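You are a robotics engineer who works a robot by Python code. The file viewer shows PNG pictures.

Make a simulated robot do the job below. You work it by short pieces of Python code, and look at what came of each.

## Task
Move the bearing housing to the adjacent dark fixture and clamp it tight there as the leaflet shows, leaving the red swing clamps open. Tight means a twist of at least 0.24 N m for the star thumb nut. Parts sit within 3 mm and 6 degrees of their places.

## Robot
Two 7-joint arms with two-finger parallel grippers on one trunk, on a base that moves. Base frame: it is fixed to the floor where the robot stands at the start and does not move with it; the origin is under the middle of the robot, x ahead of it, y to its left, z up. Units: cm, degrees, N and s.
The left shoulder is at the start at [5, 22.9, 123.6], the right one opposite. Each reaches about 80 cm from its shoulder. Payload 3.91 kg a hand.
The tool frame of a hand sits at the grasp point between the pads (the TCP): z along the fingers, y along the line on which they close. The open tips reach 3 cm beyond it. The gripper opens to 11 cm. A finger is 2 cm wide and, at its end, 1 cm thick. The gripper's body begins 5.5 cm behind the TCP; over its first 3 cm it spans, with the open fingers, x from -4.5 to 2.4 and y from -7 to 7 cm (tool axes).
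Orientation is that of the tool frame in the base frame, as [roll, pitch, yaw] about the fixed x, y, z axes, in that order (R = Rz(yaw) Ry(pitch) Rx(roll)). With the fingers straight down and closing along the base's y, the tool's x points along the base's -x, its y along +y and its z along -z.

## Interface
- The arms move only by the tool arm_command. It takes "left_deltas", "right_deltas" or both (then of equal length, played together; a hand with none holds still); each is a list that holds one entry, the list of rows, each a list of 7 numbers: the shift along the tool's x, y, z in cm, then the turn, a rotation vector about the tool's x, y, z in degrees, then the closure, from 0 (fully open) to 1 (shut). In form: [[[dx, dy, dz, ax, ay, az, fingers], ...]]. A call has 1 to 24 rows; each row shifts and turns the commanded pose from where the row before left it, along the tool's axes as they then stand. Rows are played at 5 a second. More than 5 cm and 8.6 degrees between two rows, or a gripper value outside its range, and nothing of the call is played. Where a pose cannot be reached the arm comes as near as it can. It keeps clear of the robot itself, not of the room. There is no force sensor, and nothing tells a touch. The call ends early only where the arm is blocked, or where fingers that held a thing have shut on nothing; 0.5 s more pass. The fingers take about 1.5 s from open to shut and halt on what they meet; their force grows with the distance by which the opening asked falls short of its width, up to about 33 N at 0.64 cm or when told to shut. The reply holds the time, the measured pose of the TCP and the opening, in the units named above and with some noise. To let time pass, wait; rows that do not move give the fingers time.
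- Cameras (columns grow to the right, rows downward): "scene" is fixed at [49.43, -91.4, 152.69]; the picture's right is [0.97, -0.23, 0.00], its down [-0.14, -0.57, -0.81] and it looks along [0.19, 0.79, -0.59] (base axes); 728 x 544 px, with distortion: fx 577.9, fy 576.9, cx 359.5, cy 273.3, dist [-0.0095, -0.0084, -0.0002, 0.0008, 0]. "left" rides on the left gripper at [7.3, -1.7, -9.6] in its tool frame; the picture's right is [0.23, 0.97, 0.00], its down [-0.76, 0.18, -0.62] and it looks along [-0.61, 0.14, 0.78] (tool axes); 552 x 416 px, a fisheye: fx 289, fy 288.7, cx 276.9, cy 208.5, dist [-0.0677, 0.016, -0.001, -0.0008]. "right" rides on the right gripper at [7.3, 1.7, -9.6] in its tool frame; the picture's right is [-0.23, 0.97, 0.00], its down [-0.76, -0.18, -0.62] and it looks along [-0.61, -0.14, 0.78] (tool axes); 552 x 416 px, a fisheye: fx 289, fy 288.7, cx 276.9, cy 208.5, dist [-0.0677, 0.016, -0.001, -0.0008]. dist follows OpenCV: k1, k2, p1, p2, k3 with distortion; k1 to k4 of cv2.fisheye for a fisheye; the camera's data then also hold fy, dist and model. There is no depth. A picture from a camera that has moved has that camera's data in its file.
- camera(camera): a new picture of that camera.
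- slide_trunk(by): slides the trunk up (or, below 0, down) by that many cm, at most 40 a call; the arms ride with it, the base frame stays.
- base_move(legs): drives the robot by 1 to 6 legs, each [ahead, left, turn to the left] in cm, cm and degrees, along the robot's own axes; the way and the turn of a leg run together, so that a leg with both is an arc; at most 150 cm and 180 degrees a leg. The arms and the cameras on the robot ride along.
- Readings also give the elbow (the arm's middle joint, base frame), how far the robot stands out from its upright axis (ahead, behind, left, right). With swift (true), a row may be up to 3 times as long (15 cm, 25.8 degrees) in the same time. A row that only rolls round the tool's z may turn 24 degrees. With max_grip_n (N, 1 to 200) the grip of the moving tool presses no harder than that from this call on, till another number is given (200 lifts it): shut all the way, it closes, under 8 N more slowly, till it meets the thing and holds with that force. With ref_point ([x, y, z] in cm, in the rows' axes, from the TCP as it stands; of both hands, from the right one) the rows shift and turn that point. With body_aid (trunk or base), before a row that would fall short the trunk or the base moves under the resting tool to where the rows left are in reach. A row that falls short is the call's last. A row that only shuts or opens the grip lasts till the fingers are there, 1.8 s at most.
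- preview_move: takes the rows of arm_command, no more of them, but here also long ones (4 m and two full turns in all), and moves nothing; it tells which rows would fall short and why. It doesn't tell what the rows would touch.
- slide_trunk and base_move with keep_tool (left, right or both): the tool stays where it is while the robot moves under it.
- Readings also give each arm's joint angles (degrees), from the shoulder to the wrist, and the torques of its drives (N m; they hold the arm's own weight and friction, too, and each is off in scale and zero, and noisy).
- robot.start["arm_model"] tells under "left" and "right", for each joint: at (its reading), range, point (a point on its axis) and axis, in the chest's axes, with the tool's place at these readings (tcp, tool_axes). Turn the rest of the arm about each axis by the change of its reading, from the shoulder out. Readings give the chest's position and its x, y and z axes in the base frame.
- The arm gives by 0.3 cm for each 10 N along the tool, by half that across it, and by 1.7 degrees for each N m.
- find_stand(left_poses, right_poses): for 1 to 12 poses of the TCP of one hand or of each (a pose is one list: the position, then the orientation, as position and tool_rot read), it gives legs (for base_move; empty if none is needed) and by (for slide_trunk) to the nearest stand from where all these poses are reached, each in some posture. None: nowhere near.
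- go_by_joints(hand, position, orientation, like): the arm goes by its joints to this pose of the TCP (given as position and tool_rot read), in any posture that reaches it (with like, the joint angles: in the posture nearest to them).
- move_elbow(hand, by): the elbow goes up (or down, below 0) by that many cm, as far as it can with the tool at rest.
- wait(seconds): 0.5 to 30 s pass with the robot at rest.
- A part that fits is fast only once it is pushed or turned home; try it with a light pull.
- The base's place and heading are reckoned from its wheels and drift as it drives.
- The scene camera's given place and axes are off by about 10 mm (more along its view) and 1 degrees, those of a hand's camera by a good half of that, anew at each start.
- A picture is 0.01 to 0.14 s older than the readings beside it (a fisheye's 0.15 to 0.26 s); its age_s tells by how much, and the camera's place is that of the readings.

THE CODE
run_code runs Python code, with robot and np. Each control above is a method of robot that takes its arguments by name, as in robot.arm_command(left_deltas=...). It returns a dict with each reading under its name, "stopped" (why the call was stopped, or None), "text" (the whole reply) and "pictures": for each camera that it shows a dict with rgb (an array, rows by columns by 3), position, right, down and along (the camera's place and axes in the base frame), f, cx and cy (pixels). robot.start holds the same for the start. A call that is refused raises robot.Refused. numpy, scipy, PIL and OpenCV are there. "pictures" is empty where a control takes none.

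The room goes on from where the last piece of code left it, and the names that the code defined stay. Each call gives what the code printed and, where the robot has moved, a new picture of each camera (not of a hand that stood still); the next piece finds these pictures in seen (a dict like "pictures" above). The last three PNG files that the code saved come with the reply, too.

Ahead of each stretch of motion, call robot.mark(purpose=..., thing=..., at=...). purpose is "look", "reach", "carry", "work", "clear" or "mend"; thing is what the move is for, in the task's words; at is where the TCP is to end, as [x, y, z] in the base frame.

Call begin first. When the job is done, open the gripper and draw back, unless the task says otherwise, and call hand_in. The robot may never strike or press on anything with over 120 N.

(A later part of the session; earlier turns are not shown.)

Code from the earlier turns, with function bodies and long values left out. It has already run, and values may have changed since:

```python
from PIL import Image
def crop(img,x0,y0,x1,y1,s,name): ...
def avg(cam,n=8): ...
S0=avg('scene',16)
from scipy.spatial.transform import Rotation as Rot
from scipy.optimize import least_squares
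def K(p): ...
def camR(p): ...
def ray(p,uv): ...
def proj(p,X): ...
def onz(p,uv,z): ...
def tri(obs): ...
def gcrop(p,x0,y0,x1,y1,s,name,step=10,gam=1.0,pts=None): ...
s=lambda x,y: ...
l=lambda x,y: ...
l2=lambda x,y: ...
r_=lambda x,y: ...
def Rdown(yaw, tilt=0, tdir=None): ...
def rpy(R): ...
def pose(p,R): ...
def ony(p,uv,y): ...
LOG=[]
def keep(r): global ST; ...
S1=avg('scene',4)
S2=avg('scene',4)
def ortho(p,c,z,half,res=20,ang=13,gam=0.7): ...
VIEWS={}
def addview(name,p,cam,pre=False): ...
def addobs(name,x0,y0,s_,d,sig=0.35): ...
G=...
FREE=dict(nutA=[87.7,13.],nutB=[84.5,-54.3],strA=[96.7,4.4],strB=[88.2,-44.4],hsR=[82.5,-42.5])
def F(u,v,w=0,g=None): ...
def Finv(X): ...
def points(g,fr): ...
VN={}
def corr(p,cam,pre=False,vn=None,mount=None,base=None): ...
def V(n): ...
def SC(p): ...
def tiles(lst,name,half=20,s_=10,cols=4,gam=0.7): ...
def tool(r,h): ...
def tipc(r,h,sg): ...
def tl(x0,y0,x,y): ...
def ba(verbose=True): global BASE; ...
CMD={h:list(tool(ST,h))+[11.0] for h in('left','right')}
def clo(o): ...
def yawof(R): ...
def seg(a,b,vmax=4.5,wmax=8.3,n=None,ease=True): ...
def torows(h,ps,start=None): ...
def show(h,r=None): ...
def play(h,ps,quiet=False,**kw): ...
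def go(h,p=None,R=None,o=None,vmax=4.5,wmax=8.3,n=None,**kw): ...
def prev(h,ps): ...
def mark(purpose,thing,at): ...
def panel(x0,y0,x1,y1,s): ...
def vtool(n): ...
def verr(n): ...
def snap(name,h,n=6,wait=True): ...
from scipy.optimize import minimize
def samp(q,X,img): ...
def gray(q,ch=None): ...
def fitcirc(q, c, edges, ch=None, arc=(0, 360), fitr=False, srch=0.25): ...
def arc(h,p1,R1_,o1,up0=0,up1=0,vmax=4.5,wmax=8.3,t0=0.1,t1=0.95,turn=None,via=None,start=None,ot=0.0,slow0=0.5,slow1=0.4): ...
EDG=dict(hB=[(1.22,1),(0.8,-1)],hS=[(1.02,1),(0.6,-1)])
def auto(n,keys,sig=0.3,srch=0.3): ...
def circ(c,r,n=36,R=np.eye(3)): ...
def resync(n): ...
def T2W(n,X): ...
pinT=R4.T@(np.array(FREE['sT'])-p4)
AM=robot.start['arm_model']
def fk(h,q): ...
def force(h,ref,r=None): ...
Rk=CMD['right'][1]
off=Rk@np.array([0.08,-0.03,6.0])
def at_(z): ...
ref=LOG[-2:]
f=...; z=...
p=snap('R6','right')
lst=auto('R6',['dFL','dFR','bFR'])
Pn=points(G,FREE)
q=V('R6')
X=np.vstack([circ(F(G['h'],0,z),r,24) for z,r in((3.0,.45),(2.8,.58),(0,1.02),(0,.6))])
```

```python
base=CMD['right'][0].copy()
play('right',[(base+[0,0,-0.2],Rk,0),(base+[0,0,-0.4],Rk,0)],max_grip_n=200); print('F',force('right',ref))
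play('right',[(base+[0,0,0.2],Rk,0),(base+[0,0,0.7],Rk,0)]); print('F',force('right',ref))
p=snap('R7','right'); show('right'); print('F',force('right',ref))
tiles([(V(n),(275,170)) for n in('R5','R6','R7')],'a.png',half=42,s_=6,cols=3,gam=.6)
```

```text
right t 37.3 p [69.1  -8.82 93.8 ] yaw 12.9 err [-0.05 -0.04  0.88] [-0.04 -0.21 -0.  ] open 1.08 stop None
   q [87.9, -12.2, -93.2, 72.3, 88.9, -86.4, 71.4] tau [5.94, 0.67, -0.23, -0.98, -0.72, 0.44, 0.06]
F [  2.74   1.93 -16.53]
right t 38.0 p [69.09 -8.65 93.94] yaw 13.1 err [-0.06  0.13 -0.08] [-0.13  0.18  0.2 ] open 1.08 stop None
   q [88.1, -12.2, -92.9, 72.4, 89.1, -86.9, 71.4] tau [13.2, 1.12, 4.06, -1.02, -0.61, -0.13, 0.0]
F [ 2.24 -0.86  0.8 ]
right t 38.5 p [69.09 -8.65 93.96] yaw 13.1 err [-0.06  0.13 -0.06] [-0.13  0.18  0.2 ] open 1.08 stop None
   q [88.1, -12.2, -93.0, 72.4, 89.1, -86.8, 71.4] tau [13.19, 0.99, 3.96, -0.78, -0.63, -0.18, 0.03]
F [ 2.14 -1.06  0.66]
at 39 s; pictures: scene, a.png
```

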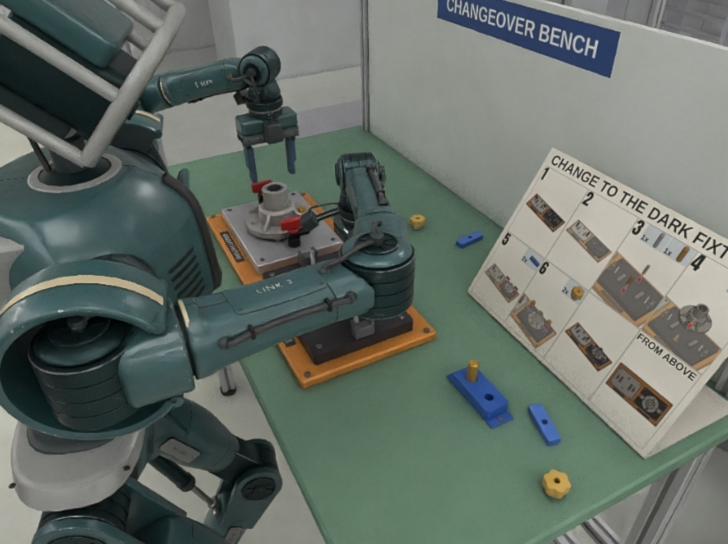

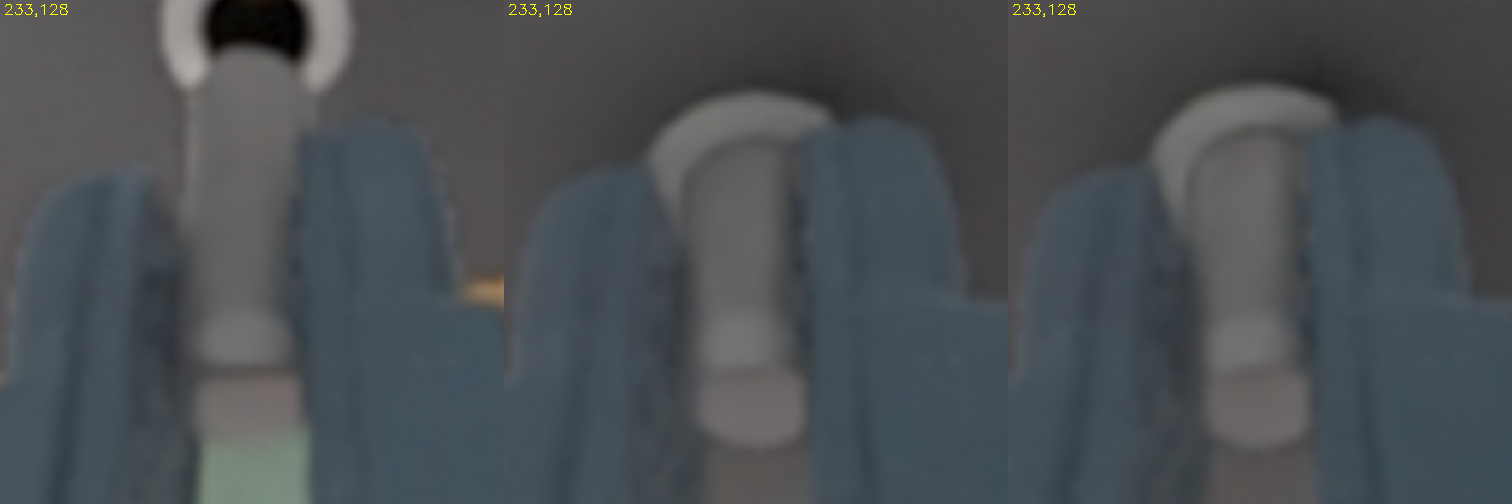

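```python
def line(a,b,n=12): return np.linspace(a,b,n)
def rect(u,v0,v1,z): return np.vstack([line(F(-u,v0,z),F(u,v0,z),25),line(F(-u,v0,z),F(-u,v1,z),30),line(F(-u,v1,z),F(u,v1,z),25),line(F(u,v0,z),F(u,v1,z),30)])
X=np.vstack([rect(9,-12.5,12.5,0),rect(9,-12.5,12.5,-2.2),rect(12,-15,43,-2.2),rect(12,-15,43,-3.8)])
gcrop(V('S0'),290,305,445,395,10,'a.png',gam=.7,pts=proj(V('S0'),X))
gcrop(V('R2'),370,10,470,170,8,'b.png',gam=.7,pts=proj(V('R2'),X))
img=np.mean([S0['rgb']*4,S1['rgb'],S2['rgb']],0).astype(np.float32)/2
Image.fromarray(np.clip(np.hstack([panel(900,115,1160,235,4),panel(650,550,780,670,4)])*1.2,0,255).astype(np.uint8)).save('c.png')
```

```text
at 39 s; pictures: a.png, b.png, c.png
```

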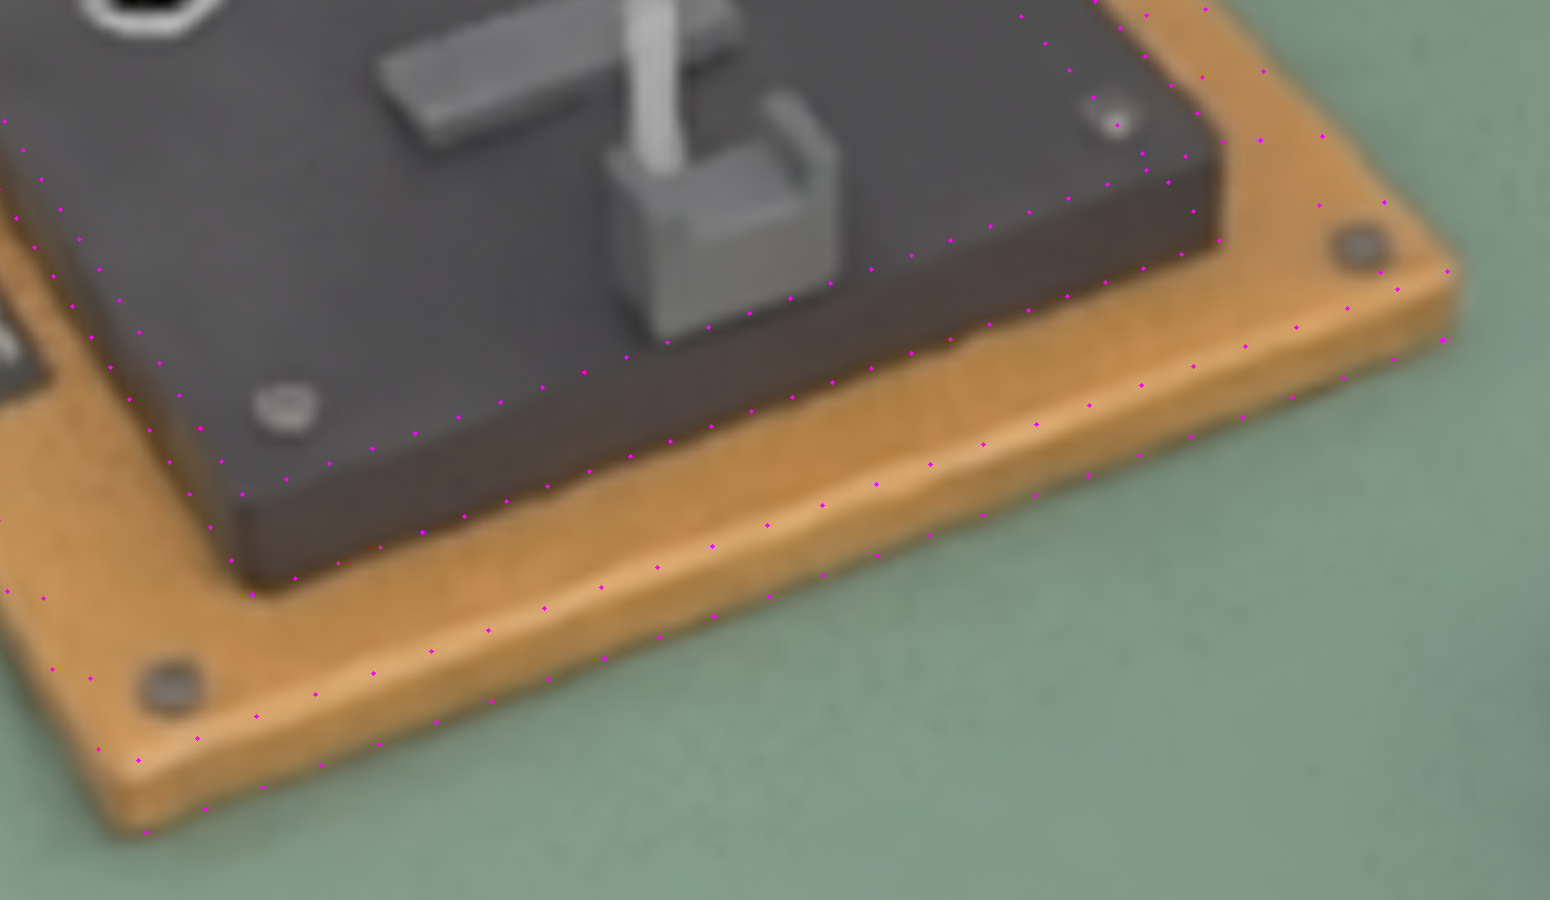

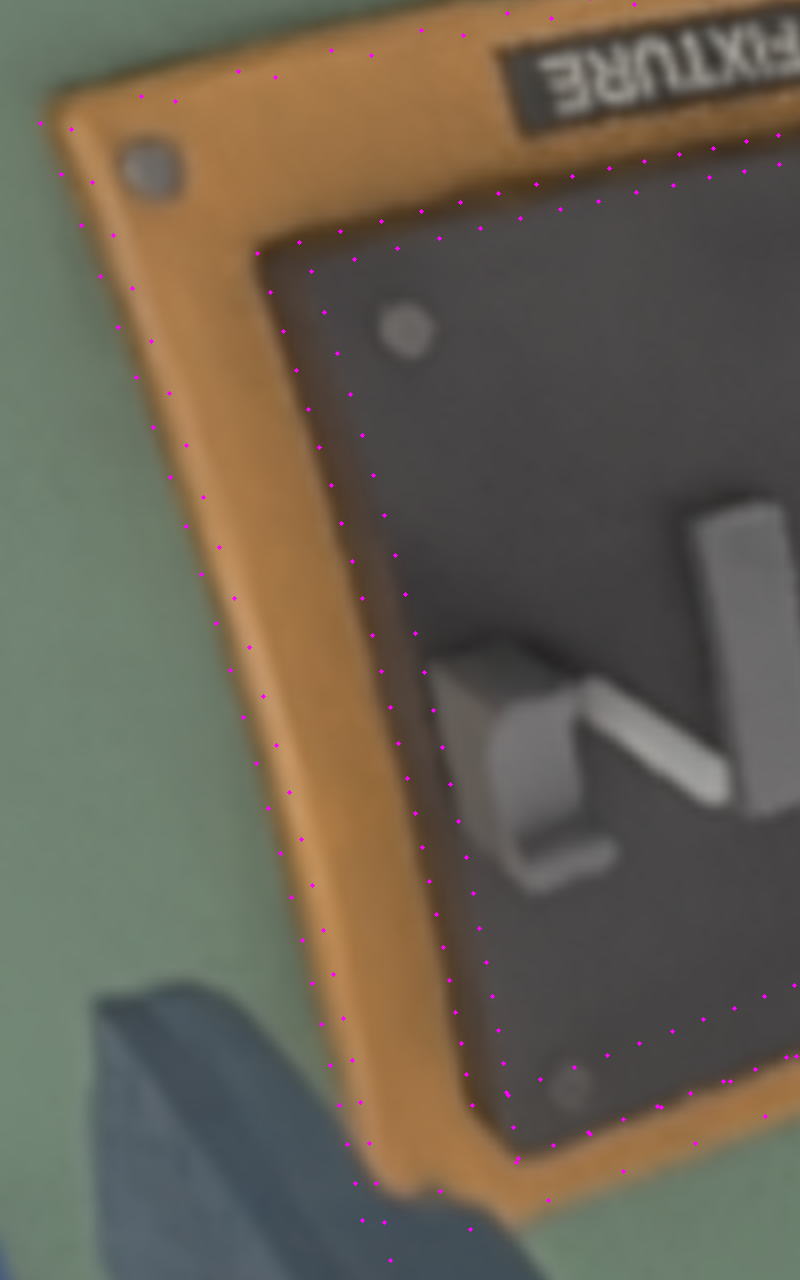

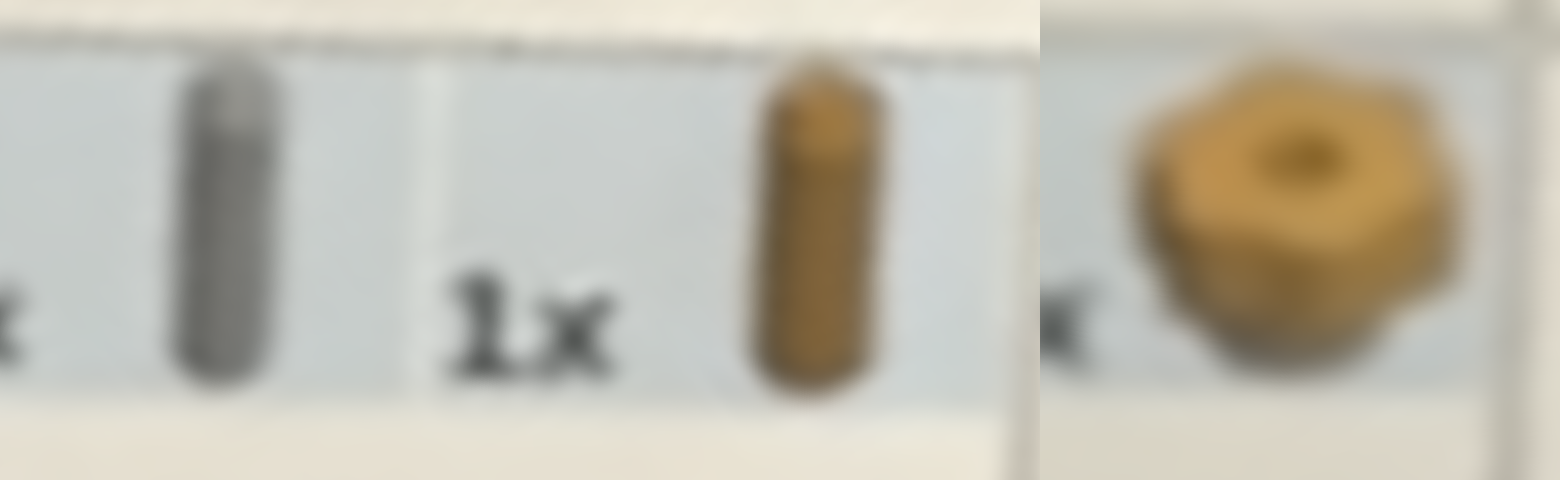

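```python
b=base+[0,0,0.3]
play('right',[(b,Rk,0),(b,Rk,3.0)],quiet=True)
gT=np.array(FREE['gT']); Rp=Rdown(G['yaw'])
st=(b+[0,0,2.5],Rk,3.0)
ps=[st]+arc('right',gT+[0,0,4.6],Rp,3.0,up0=5,up1=6,start=st,slow0=0.8,slow1=0.35)
print(np.array([Finv(p_)-[0,0,3] for p_,R_,o_ in ps]).T)
mark('reach','gold locating pin',gT+[0,0,1.1]); play('right',ps)
p=snap('R8','right'); show('right'); S8=avg('scene',6)
lst=auto('R8',['oFR','nutB']); q=V('R8'); Pn=points(G,FREE)
c,_,_=fitcirc(q,Pn['hsR'],[(0.33,1)]); VIEWS['R8']['obs']['hsR']=(proj(q,c)[0],.4); lst.append((q,proj(q,c)[0],proj(q,c)))
ba(1); verr('R8'); gT=np.array(FREE['gT'])
X=np.vstack([circ(F(G['h'],0,z),r,24) for z,r in((2.8,.45),(0,1.02))]); uv=proj(SC(S8),X); lst.append((S8,uv.mean(0),uv)); tiles(lst,'b.png',half=16,s_=12)
X=np.vstack([circ(gT+[0,0,z],r,24) for z,r in((0,.65),(-.2,.8),(-3.3,.8))])
gcrop(p,200,70,360,200,8,'a.png',gam=0.7,pts=proj(V('R8'),X))
```

```text
[[  5.44   5.9    6.71   7.56   8.41   9.26  10.09  10.84  10.95]
 [ -0.01  -2.24  -6.22 -10.32 -14.46 -18.6  -22.67 -26.31 -26.83]
 [  3.22   5.48   6.62   7.16   7.31   7.1    6.38   4.49   3.15]]
right t 42.1 p [ 80.58 -33.88  96.2 ] yaw 13.0 err [ 0.07 -0.18  0.15] [-0.14  0.17  0.1 ] open 2.97 stop None
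   q [90.1, 25.1, -90.6, 83.9, 90.2, -89.6, 45.6] tau [14.59, -0.02, 4.25, 0.04, -0.07, -0.03, 0.06]
right t 42.6 p [ 80.58 -33.86  96.22] yaw 13.0 err [ 0.07 -0.16  0.17] [-0.04  0.19  0.1 ] open 2.97 stop None
   q [90.1, 25.1, -90.6, 83.9, 90.2, -89.6, 45.6] tau [14.35, 0.09, 4.14, -0.11, -0.08, 0.0, 0.04]
x=63.84(0.03) y=-9.99(0.02) yaw=12.89(0.05) z=89.90(0.07) d=27.99(0.03) a=7.64(0.01) b=11.16(0.01) h=5.37(0.01) s=9.08(0.02) sh=4.27(0.03) oN=10.97(0.03) oF=11.01(0.03) ob=27.92(0.03) oz=-2.14(0.03) hh=8.78(0.06) c=9.12(0.14) ch=5.84(0.17) zt=85.97(0.10) nh=2.48(0.07) sth=1.06(0.07) scz=0.17(0.02) pw=0.96(0.02) pz=3.00(0.04) po=0.10(0.02)
{'nutA': [87.75, 13.9], 'nutB': [83.85, -53.51], 'strA': [96.79, 5.5], 'strB': [87.76, -43.53], 'hsR': [82.22, -40.87], 'hsL': [79.89, -30.67], 'gT': [80.5, -33.69, 91.44], 'sT': [81.51, -37.94, 91.38]}
scene [ 0.73 -1.44  0.23  0.15 -0.62  1.19] [0.16 0.11 0.12 0.06 0.09 0.08]
left [ 0.22  0.4  -0.62 -0.3   0.34  0.18] [0.03 0.04 0.06 0.09 0.07 0.06]
right [-0.09 -0.41 -0.   -0.74  0.59 -0.37] [0.03 0.04 0.06 0.09 0.07 0.06]
base [ 0.21  0.11 -0.2 ] cost 236 269
R8 3 rms 0.93 [ 0.06 -0.04  0.07  0.03 -0.    0.03] {'hsR': [-2.2, -0.2]}
R8 seen-cmd [ 0.12 -0.2   0.25] [-0.02  0.19  0.13] fix [ 11.04 -27.06   6.4 ] yaw-Y 0.14
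at 43 s; pictures: scene, right, b.png, a.png
```

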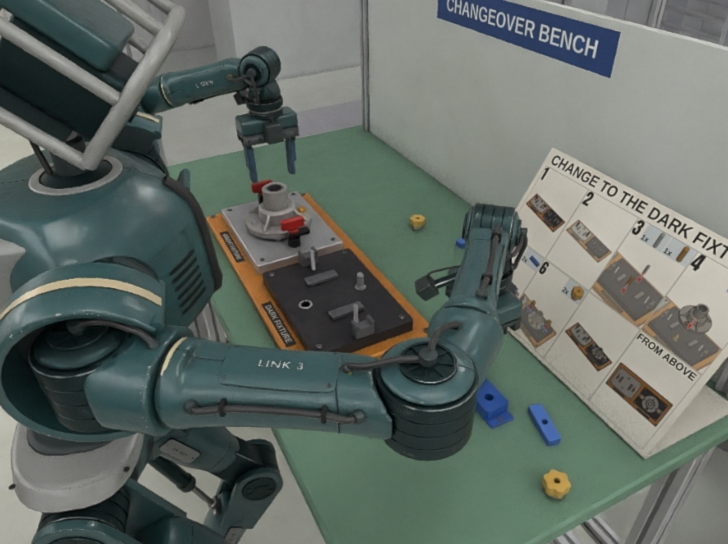

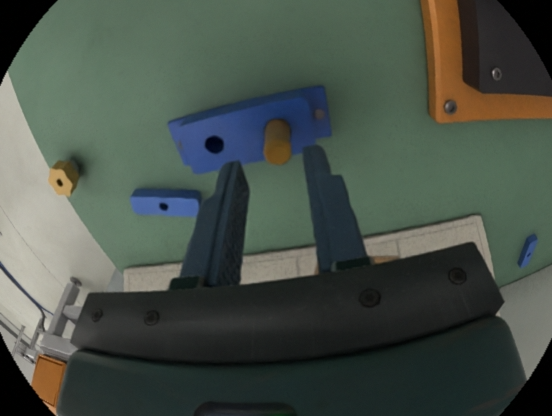

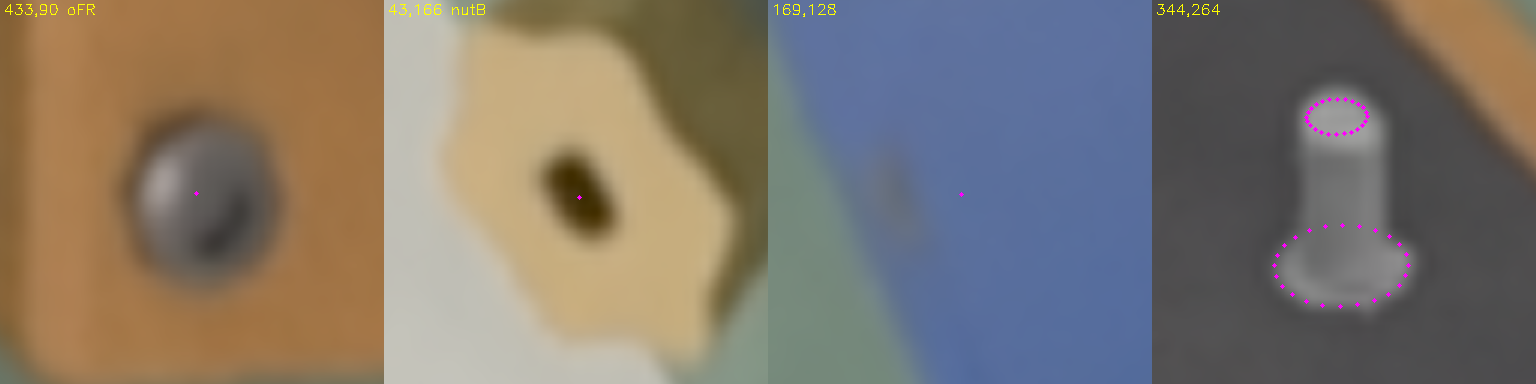

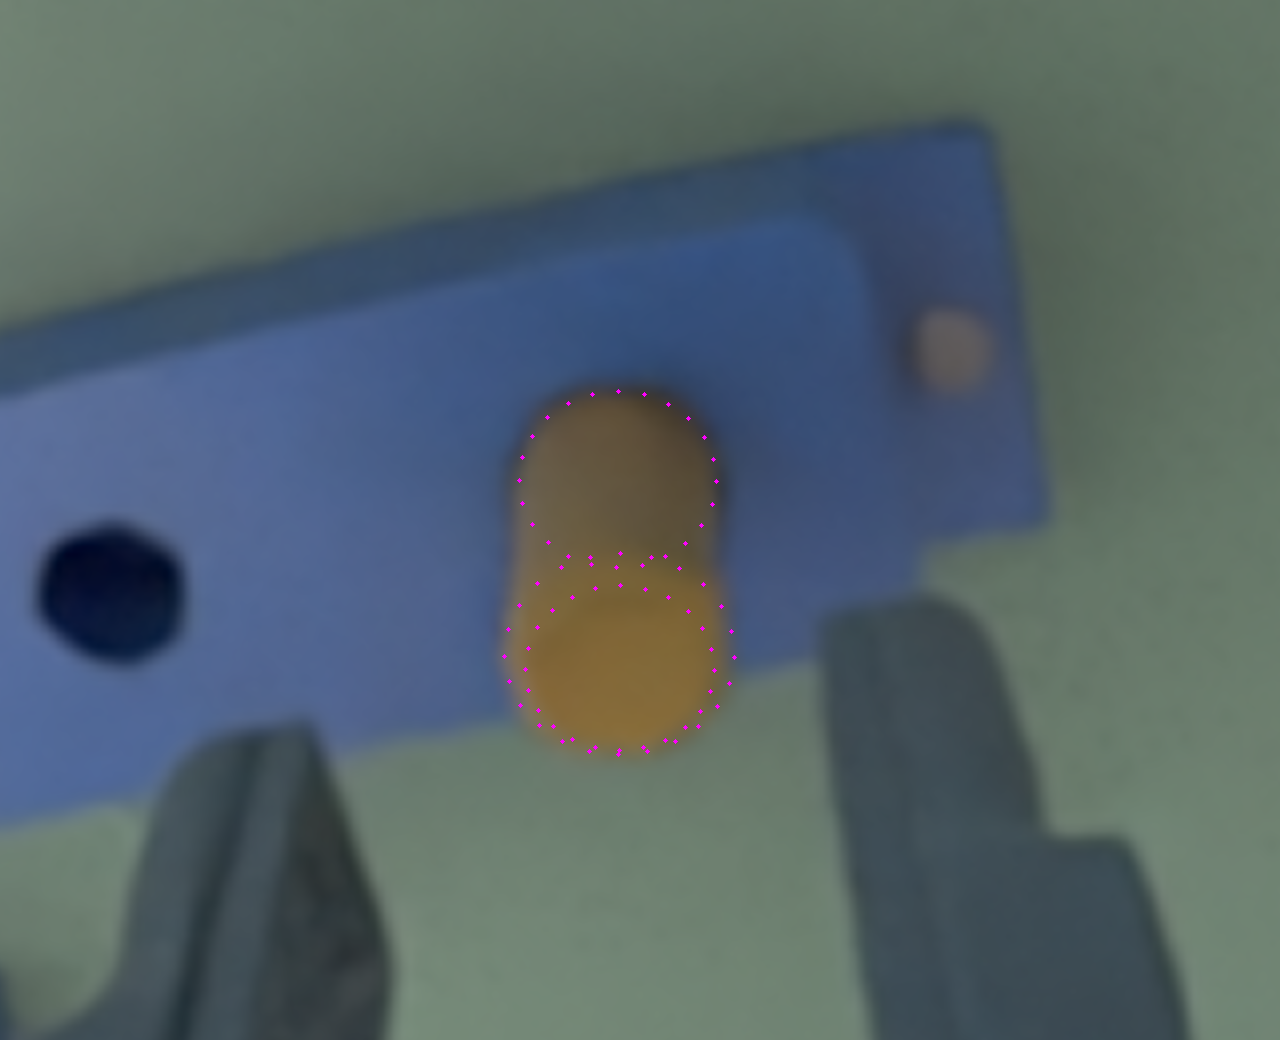

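```python
del VIEWS['R8']['obs']['hsR']; auto('R8',['strB','dFR']); addobs('R8',200,70,8,dict(hsL=(952,353),gT=(620,675)),0.4); ba(False); verr('R8')
resync('R8'); gT=np.array(FREE['gT'])
play('right',[(gT+[0,0,z],Rp,3.0) for z in(3.4,1.8,1.1)]+[(gT+[0,0,1.1],Rp,0)])
rg=LOG[-1]; p4,R4=tool(rg,'right'); pinT=R4.T@(gT-p4); print(pinT)
assert 1.3<ST['right_opening']<1.7
st=(CMD['right'][0]+[0,0,3.0],Rp,0)
hov=F(-G['h'],0,7.6)+[0.2,-0.05,0]
ps=[(CMD['right'][0]+[0,0,1.0],Rp,0),st]+arc('right',hov,Rp,0,up0=10,up1=8,start=st,slow0=0.7,slow1=0.3)
print(np.array([Finv(p_)-[0,0,6.1] for p_,R_,o_ in ps]).T)
mark('carry','gold locating pin',F(-G['h'],0,3.9)); play('right',ps)
p=snap('R9','right'); show('right')
gcrop(p,0,0,552,290,2.8,'a.png',gam=0.7,pts=proj(V('R9'),list(points(G,FREE).values())))
```

```text
R8 seen-cmd [ 0.1  -0.18  0.22] [-0.07  0.14  0.16] fix [ 11.02 -27.03   6.37] yaw-Y 0.17
right t 44.3 p [ 80.52 -33.44  92.28] yaw 12.9 err [-0.01  0.23 -0.2 ] [-0.14  0.17 -0.  ] open 1.47 stop None
   q [86.7, 24.4, -93.0, 83.2, 87.5, -85.5, 45.8] tau [14.54, -0.46, 4.39, 0.56, 0.11, 0.24, 0.04]
[ 0.04 -0.23  0.9 ]
[[ 10.98  10.98  10.54   8.91   6.93   4.85   2.73   0.62  -1.48  -3.5   -5.06  -5.19]
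 [-26.81 -26.81 -26.07 -23.38 -20.11 -16.67 -13.18  -9.68  -6.22  -2.89  -0.31  -0.09]
 [ -2.52  -0.52   2.17   4.72   6.16   6.94   7.25   7.14   6.57   5.33   2.69   1.5 ]]
right t 47.1 p [ 58.88 -10.79  97.28] yaw 12.9 err [ 0.07  0.44 -0.22] [-0.04  0.19 -0.  ] open 1.47 stop None
   q [93.3, -8.7, -91.5, 96.7, 93.2, -87.6, 92.1] tau [10.64, 0.74, 4.5, -0.4, -0.08, 0.02, -0.01]
right t 47.6 p [ 58.89 -10.8   97.32] yaw 13.0 err [ 0.08  0.43 -0.18] [-0.14  0.17  0.1 ] open 1.47 stop None
   q [93.4, -8.7, -91.5, 96.7, 93.2, -87.7, 92.1] tau [11.15, 0.98, 4.4, -0.41, -0.06, -0.04, 0.02]
at 48 s; pictures: scene, right, a.png
```

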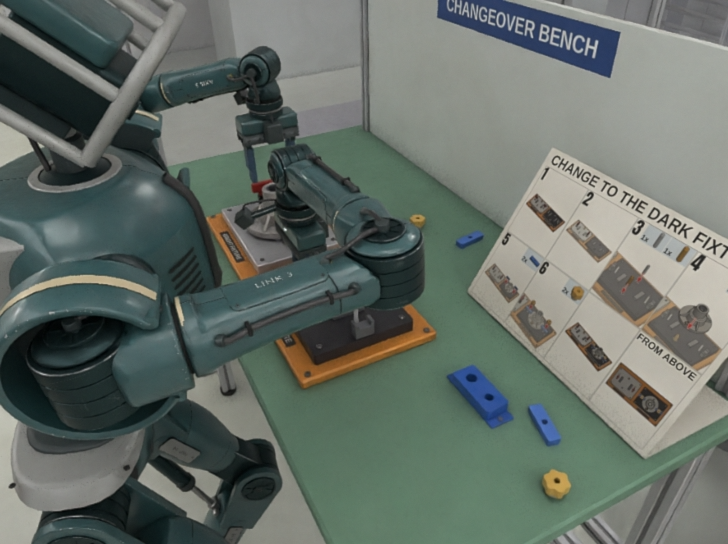

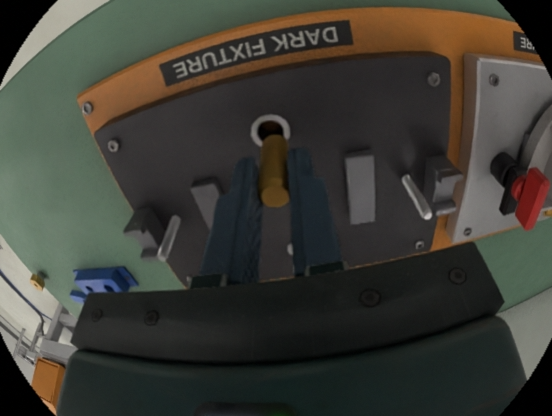

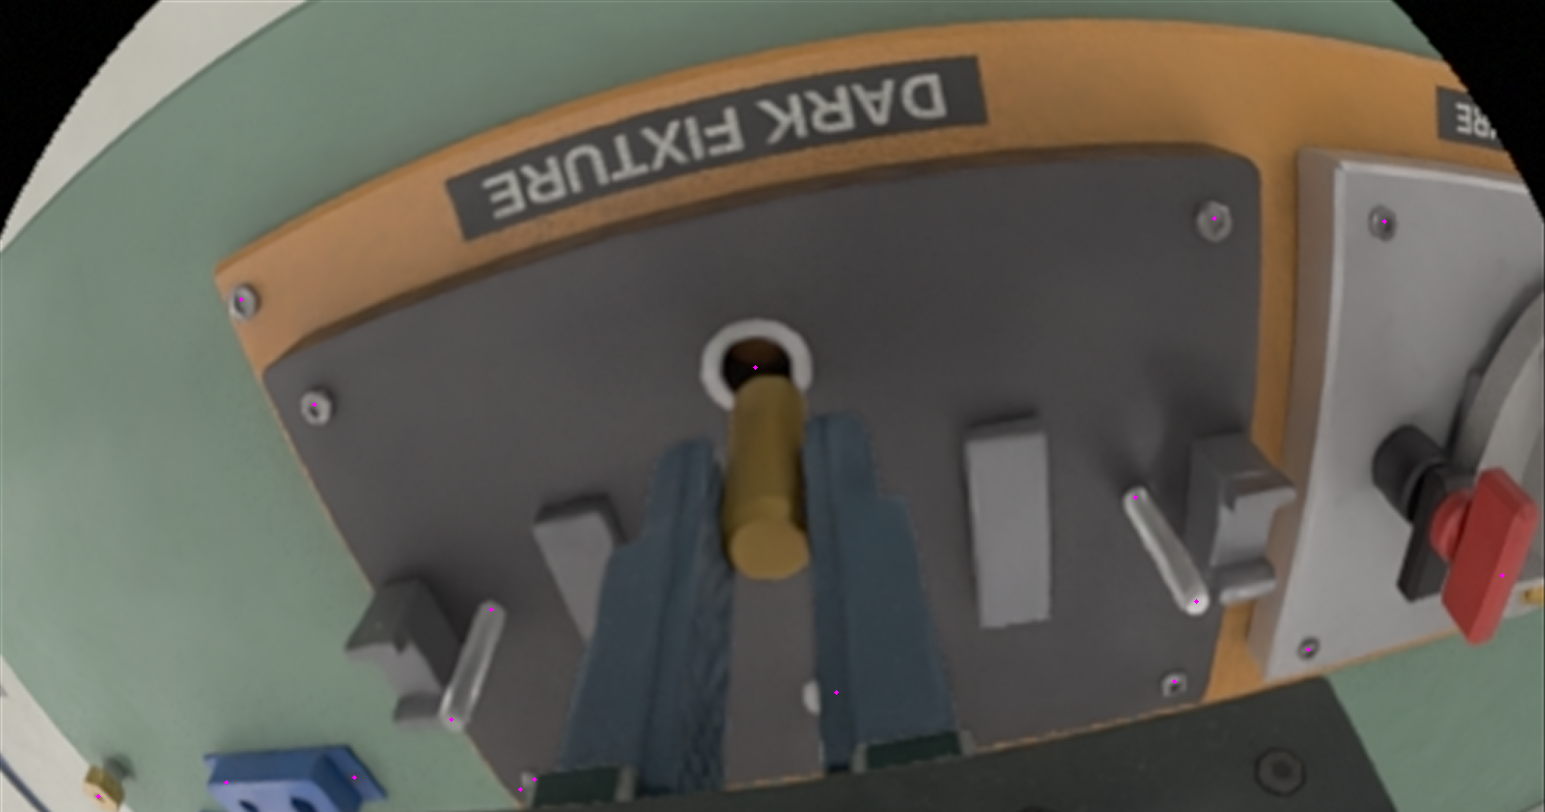

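```python
Y=G['yaw']
lst=auto('R9',['dNL','dNR','bNR','oNR','dFL','bFR'])
q=V('R9'); c,_,_=fitcirc(q,F(-G['h'],0,0),EDG['hB'],arc=(Y+180-105,Y+180+125)); uv=proj(q,c)[0]; VIEWS['R9']['obs']['hB']=(uv,0.15); lst.append((q,uv,[uv],'hB'))
addobs('R9',0,0,2.8,dict(sLt=(1197,604),sRt=(452,721)),0.5)
ba(1); verr('R9'); q=V('R9')
pinT=np.array([0.04,-0.03,0.9])
X=np.vstack([T2W('R9',circ(pinT+[0,0,z],r,24)) for z,r in((0,.65),(0.2,.79),(4.7,.79))]+[circ(F(-G['h'],0,0),1.22)])
gcrop(q,230,100,330,220,10,'a.png',gam=0.6,pts=proj(q,X))
print([ (r['chest position'],r['robot x, y, heading']) for r in LOG[-14:]])
```

```text
x=63.85(0.03) y=-9.98(0.02) yaw=12.89(0.05) z=89.90(0.07) d=27.98(0.02) a=7.63(0.01) b=11.16(0.01) h=5.38(0.01) s=9.08(0.02) sh=4.30(0.02) oN=10.96(0.02) oF=11.00(0.02) ob=27.90(0.02) oz=-2.17(0.03) hh=8.78(0.06) c=9.12(0.14) ch=5.85(0.17) zt=86.07(0.10) nh=2.39(0.07) sth=0.97(0.07) scz=0.18(0.02) pw=0.96(0.02) pz=3.00(0.04) po=0.10(0.02)
{'nutA': [87.75, 13.89], 'nutB': [83.84, -53.51], 'strA': [96.78, 5.48], 'strB': [87.75, -43.53], 'hsR': [82.16, -40.9], 'hsL': [79.87, -30.72], 'gT': [80.53, -33.67, 91.38], 'sT': [81.5, -37.95, 91.39]}
scene [ 0.71 -1.43  0.27  0.15 -0.62  1.21] [0.16 0.11 0.11 0.06 0.09 0.08]
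left [ 0.22  0.4  -0.61 -0.29  0.34  0.18] [0.03 0.04 0.06 0.09 0.07 0.06]
right [-0.09 -0.4  -0.02 -0.71  0.58 -0.38] [0.03 0.04 0.06 0.08 0.07 0.06]
base [ 0.23  0.11 -0.2 ] cost 260 293
R9 9 rms 0.48 [-0.04 -0.01  0.02  0.    0.06 -0.04] {'oNR': [-1.1, 0.4]}
R9 seen-cmd [ 0.04  0.43 -0.16] [-0.14  0.23  0.06] fix [-5.06  0.31  7.45] yaw-Y 0.08
[([29.51, -23.91, 115.59], [29.51, -23.94, -0.1]), ([29.48, -23.92, 115.59], [29.51, -23.94, -0.1]), ([29.5, -23.89, 115.7], [29.51, -23.95, -0.1]), ([29.48, -23.9, 115.7], [29.52, -23.94, -0.1]), ([29.48, -23.9, 115.69], [29.51, -23.95, -0.1]), ([29.42, -23.97, 115.62], [29.51, -23.95, -0.1]), ([29.53, -23.84, 115.56], [29.52, -23.94, -0.1]), ([29.52, -23.85, 115.59], [29.51, -23.94, -0.1]), ([29.54, -23.85, 115.6], [29.52, -23.95, -0.1]), ([29.46, -23.81, 115.32], [29.52, -23.95, -0.1]), ([29.46, -23.82, 115.32], [29.51, -23.95, -0.1]), ([29.53, -23.92, 115.63], [29.52, -23.95, -0.1]), ([29.49, -23.81, 115.66], [29.52, -23.95, -0.1]), ([29.49, -23.8, 115.66], [29.51, -23.94, -0.1])]
at 48 s; pictures: a.png
```

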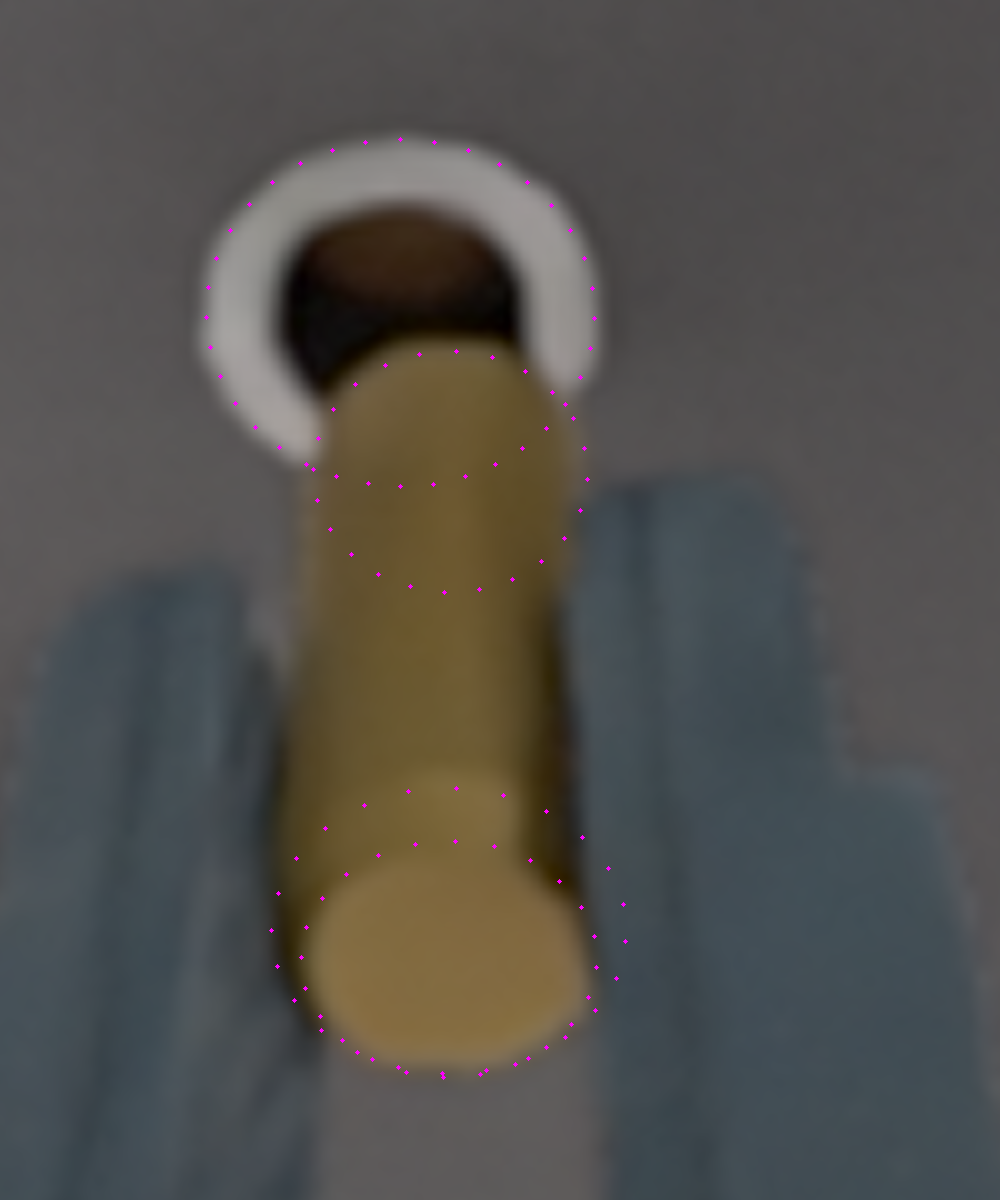

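```python
def locate(n,verbose=True):
    v=VIEWS[n]; Pn=points(G,FREE); ks=list(v['obs']); X=np.array([Pn[k] for k in ks]); U=np.array([v['obs'][k][0] for k in ks]); sg=np.array([v['obs'][k][1] for k in ks])[:,None]
    f=lambda x:np.r_[((proj(corr(v['p'],v['cam'],False,x),X)-U)/sg).ravel(),x/np.array([.12,.12,.12,.1,.1,.12])]
    so=least_squares(f,np.zeros(6),loss='soft_l1',f_scale=2); VN[n]=so.x
    if verbose: print(n,'vn',so.x,{k:e.round(1).tolist() for k,e in zip(ks,proj(V(n),X)-U)}); verr(n)
resync('R9'); Rk=CMD['right'][1]; off=Rk@np.array([0.07,-0.06,5.9]); off[2]=0
def at_(z): return F(-G['h'],0,z)-off
play('right',[(at_(z),Rk,0) for z in(6.8,6.25)])
p=snap('R10','right'); ref=LOG[-2:]
auto('R10',['dNL','dNR','bNR'])
q=V('R10'); c,_,_=fitcirc(q,F(-G['h'],0,0),EDG['hB'][:1],arc=(Y+180-100,Y+180+100)); VIEWS['R10']['obs']['hB']=(proj(q,c)[0],0.15)
locate('R10'); q=V('R10')
gcrop(q,230,100,330,220,8,'a.png',gam=0.6,pts=proj(q,circ(F(-G['h'],0,0),1.22)))
```

```text
right t 48.4 p [ 58.77 -11.2   96.06] yaw 13.0 err [ 0.08 -0.11 -0.09] [-0.   -0.06  0.04] open 1.47 stop None
   q [92.3, -8.2, -92.8, 97.7, 91.9, -86.7, 92.5] tau [10.21, 0.43, 4.2, -0.65, -0.16, 0.11, -0.02]
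R10 vn [ 0.08 -0.11 -0.07 -0.03 -0.04  0.03] {'dNL': [-0.0, -0.4], 'dNR': [-0.1, -0.5], 'bNR': [-0.2, -0.1], 'hB': [0.0, 0.2]}
R10 seen-cmd [ 0.17 -0.2  -0.17] [-0.04 -0.1   0.07] fix [-5.16 -0.16  6.08] yaw-Y 0.15
at 49 s; pictures: scene, right, a.png
```

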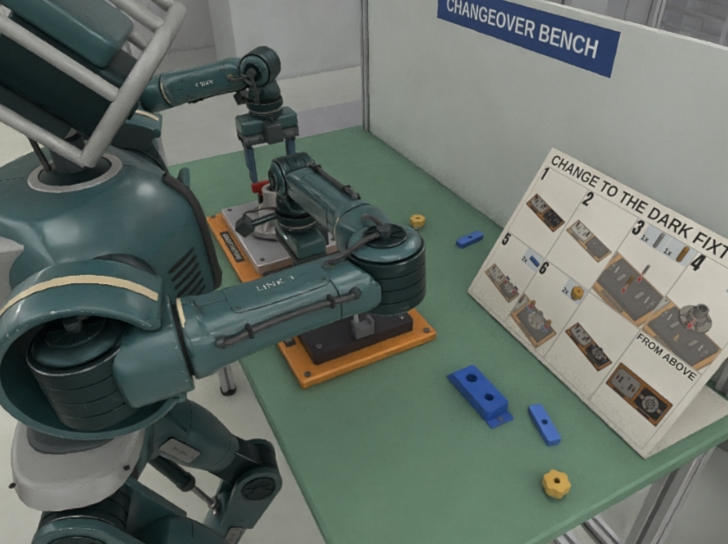

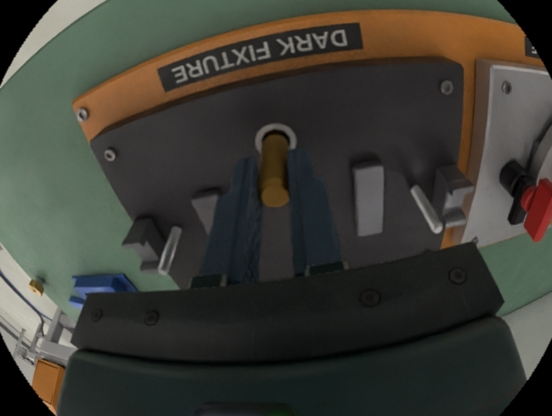

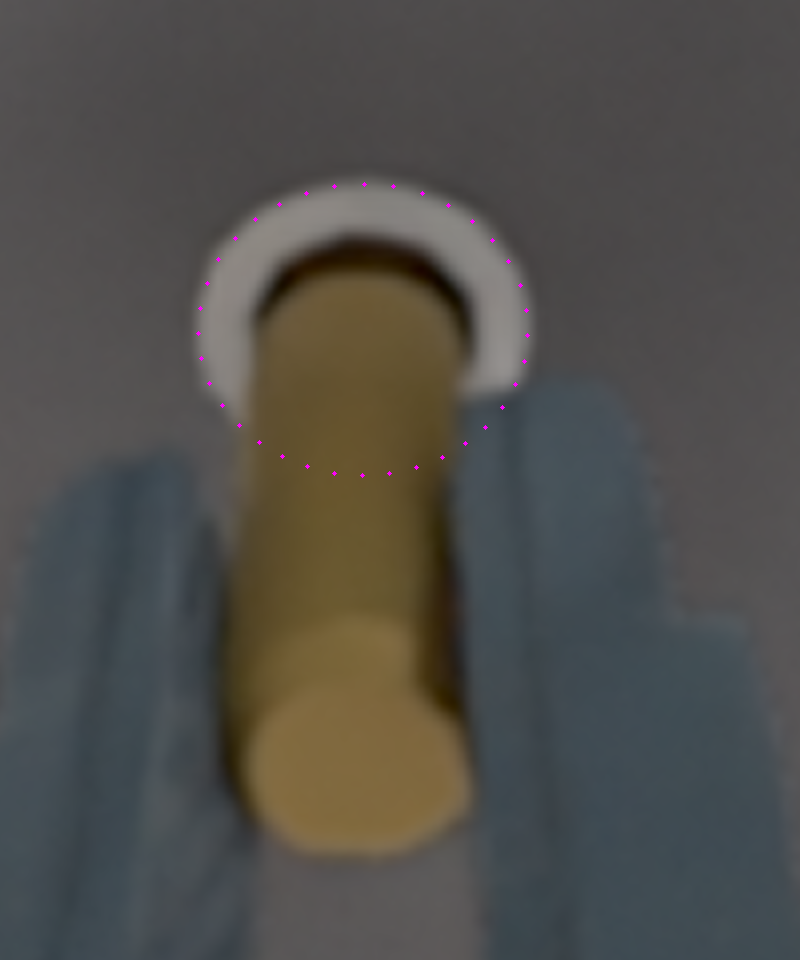

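```python
def dF(u,v,w=0): return F(u,v,w)-F(0,0,0)
def at2(z): return at_(z)+dF(-0.08,0.11)
mark('work','gold locating pin',at2(3.7))
play('right',[(at2(z),Rk,0) for z in(6.1,5.7,5.3)]); f=force('right',ref); print('F',f)
if f[2]>-6:
    play('right',[(at2(z),Rk,0) for z in(4.7,4.1,3.7,3.4,3.15)]); f=force('right',ref); print('F',f, Finv(tool(ST,'right')[0]))
```

```text
right t 50.0 p [ 58.59 -11.04  95.21] yaw 13.0 err [ 0.01 -0.04  0.01] [-0.12  0.02  0.04] open 1.47 stop None
   q [91.4, -8.6, -93.8, 97.4, 91.0, -86.1, 92.7] tau [10.43, 0.56, 4.57, 0.2, -0.15, 0.46, 0.06]
F [-0.58  1.6  -0.49]
right t 51.2 p [ 58.47 -11.07  93.72] yaw 13.0 err [-0.11 -0.07  0.67] [ 0.12 -0.13  0.04] open 1.47 stop None
   q [89.9, -8.5, -95.3, 97.3, 89.2, -84.8, 92.7] tau [5.77, -0.3, 0.71, -0.48, -0.29, 0.56, 0.01]
F [ -0.08   2.48 -13.9 ] [-5.49  0.14  3.82]
at 51 s; pictures: scene, right
```

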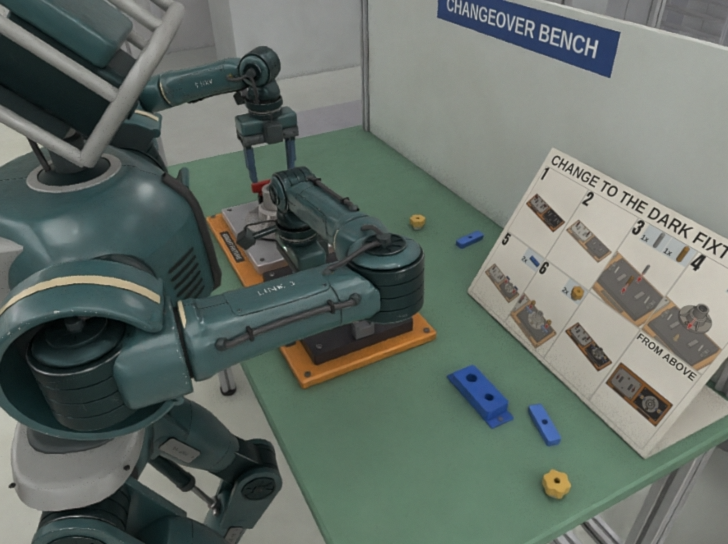

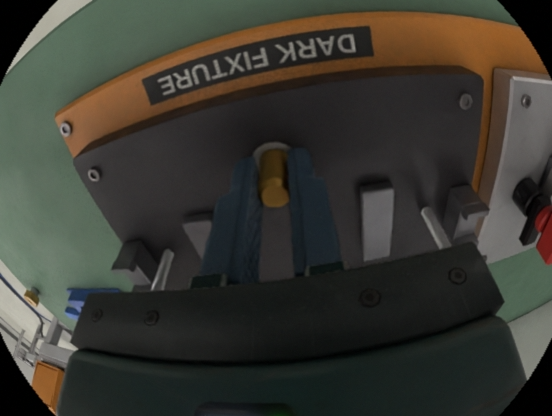

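```python
def fitrect(views,c,ang,L,W_,ch=(-0.3,-0.7,1)):
    def outline(x):
        a=np.radians(x[2]); e1=np.array([np.cos(a),np.sin(a),0]); e2=np.array([-np.sin(a),np.cos(a),0]); cc=np.array(c)+[x[0],x[1],0]
        P_=[];N=[]
        for sg in(-1,1):
            for t in np.linspace(-.42,.42,30): P_.append(cc+e1*t*x[3]+sg*e2*x[4]/2);N.append(sg*e2)
            for t in np.linspace(-.3,.3,10): P_.append(cc+e2*t*x[4]+sg*e1*x[3]/2);N.append(sg*e1)
        return np.array(P_),np.array(N)
    ims=[gray(q,ch) for q in views]
    def sc(x):
        P_,N=outline(x); return -sum(np.mean(samp(q,P_-N*.12,im)-samp(q,P_+N*.12,im)) for q,im in zip(views,ims))
    x0=np.array([0,0,ang,L,W_]); so=minimize(sc,x0,method='Nelder-Mead',options=dict(initial_simplex=np.vstack([x0,x0+np.diag([.1,.1,2,.2,.1])]),maxiter=800))
    return so.x,outline(so.x)[0]
zs=G['zt']+G['sth']; Pn=points(G,FREE)
cb=np.array([onz(V('S0'),(435+x/8,345+y/8),zs) for x,y in[(745,480),(843,463),(1005,745),(905,772)]]); ca=np.array([onz(V('S0'),(395+x/12,200+y/12),zs) for x,y in[(985,360),(1063,410),(800,530),(728,485)]])
lst=[]
for k,c,vs in(('strB',cb,['S0','R8','R2','L2']),('strA',ca,['S0','R8','R3','R2'])):
    d=c[0]+c[1]-c[2]-c[3]; ang=np.degrees(np.arctan2(d[1],d[0])); x,O=fitrect([V(n) for n in vs],Pn[k],ang,7.0,2.1,ch=(0,0,1)); print(k,ang,np.linalg.norm(d)/2,c.mean(0)-Pn[k],x,Finv(Pn[k]))
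    lst+=[(V(n),proj(V(n),Pn[k])[0],proj(V(n),O)) for n in vs]
tiles(lst,'a.png',half=32,s_=6)
bl=onz(V('S0'),(467.5,292),G['zt']); print(Finv(bl),Finv(onz(V('S0'),(645,459),G['zt'])))
q=V('S0'); d=ray(q,(553.5,148)); ev=dF(0,1); t=((bl-q['position'])@ev)/(d@ev); print('top',Finv(q['position']+t*d),'wall',Finv(onz(q,(420,169),G['zt'])),Finv(onz(q,(495,222),G['zt'])))
```

```text
strB 86.5983113600786 6.644296054156619 [-0.04  0.    0.  ] [-0.   -0.02 87.51  6.56  2.03] [ 15.81 -38.03  -2.85]
strA 22.72300500368127 6.480377329872209 [-0.15 -0.19  0.  ] [-0.03 -0.04 22.74  6.54  2.04] [35.55  7.73 -2.85]
[24.65 -6.89 -3.82] [ 24.14 -48.94  -3.82]
top [39.92 -6.89 22.01] wall [44.57 42.5  -3.82] [44.99 11.24 -3.82]
at 51 s; pictures: a.png
```

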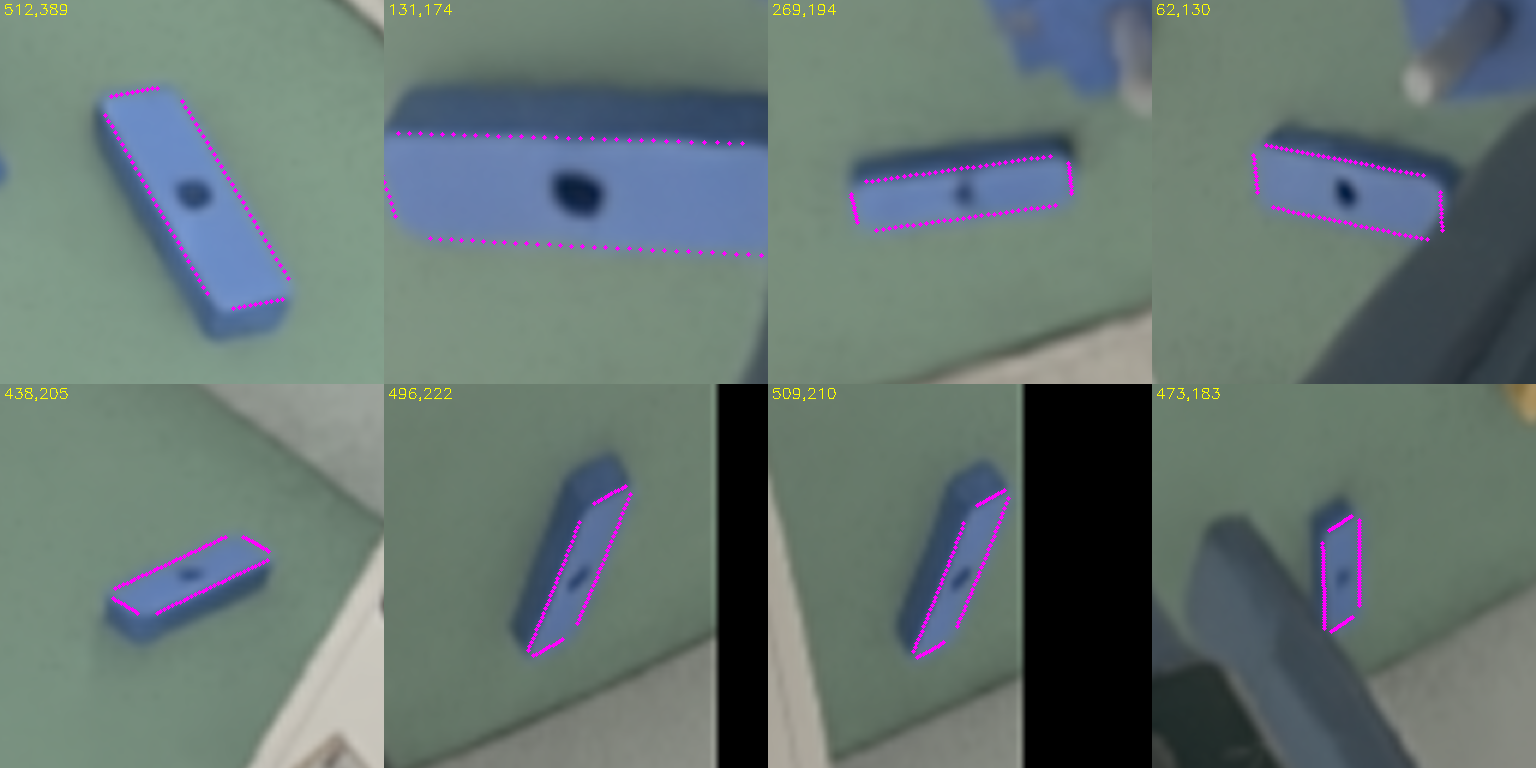

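```python
b=at2(3.65)
mark('clear','gold locating pin',Pn['strB']+[0,0,8])
play('right',[(b,Rk,0),(b,Rk,3.6)],quiet=True)
sB=Pn['strB']; RsB=Rdown(87.5)
st=(b+[0,0,2.5],Rk,3.6)
ps=[st]+arc('right',sB+[0,0,7.0],RsB,3.6,up0=8,up1=14,start=st,slow0=0.8,slow1=0.35,t0=0.03,t1=0.9)
print(np.array([Finv(p_)-[0,0,3] for p_,R_,o_ in ps]).T)
prev('right',ps+[(sB+[0,0,2],RsB,3.6)])
play('right',ps)
snap('R11','right'); snap('L8','left',wait=False); show('left'); S9=avg('scene',6)
gcrop(V('L8'),150,0,450,250,5,'a.png',gam=0.7,pts=proj(V('L8'),list(points(G,FREE).values())))
X=np.vstack([circ(F(G['h'],0,2.8),.45,16),circ(F(-G['h'],0,2.8),.65,16)]); gcrop(S9,280,250,390,330,10,'b.png',pts=proj(SC(S9),X))
```

```text
[[ -5.36  -4.41  -2.45  -0.35   1.8    3.97   6.15   8.32  10.48  12.58  14.5   15.72  15.81]
 [  0.18  -1.54  -5.08  -8.87 -12.75 -16.66 -20.59 -24.52 -28.41 -32.2  -35.66 -37.86 -38.03]
 [  3.15   6.     7.91   9.1    9.86  10.29  10.41  10.21   9.6    8.43   6.33   2.7    1.15]]
every row is in reach
right t 55.0 p [ 87.71 -43.69  93.89] yaw 87.2 err [-0.04 -0.16 -0.15] [-0.01 -0.2  -0.3 ] open 3.59 stop None
   q [86.2, 28.9, -88.2, 65.9, 86.9, -88.4, -50.4] tau [14.91, 0.08, 3.89, 0.11, -0.02, -0.09, 0.0]
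left t 55.5 p [ 57.68  17.35 104.25] yaw -76.9 err [0.11 0.05 0.12] [-0.    0.    0.18] open 7.0 stop None
   q [103.8, 99.5, -85.8, 127.6, -80.7, 105.5, 132.7] tau [3.3, -2.66, 5.59, -1.55, 0.05, 0.03, -0.05]
at 55 s; pictures: scene, right, a.png, b.png
```

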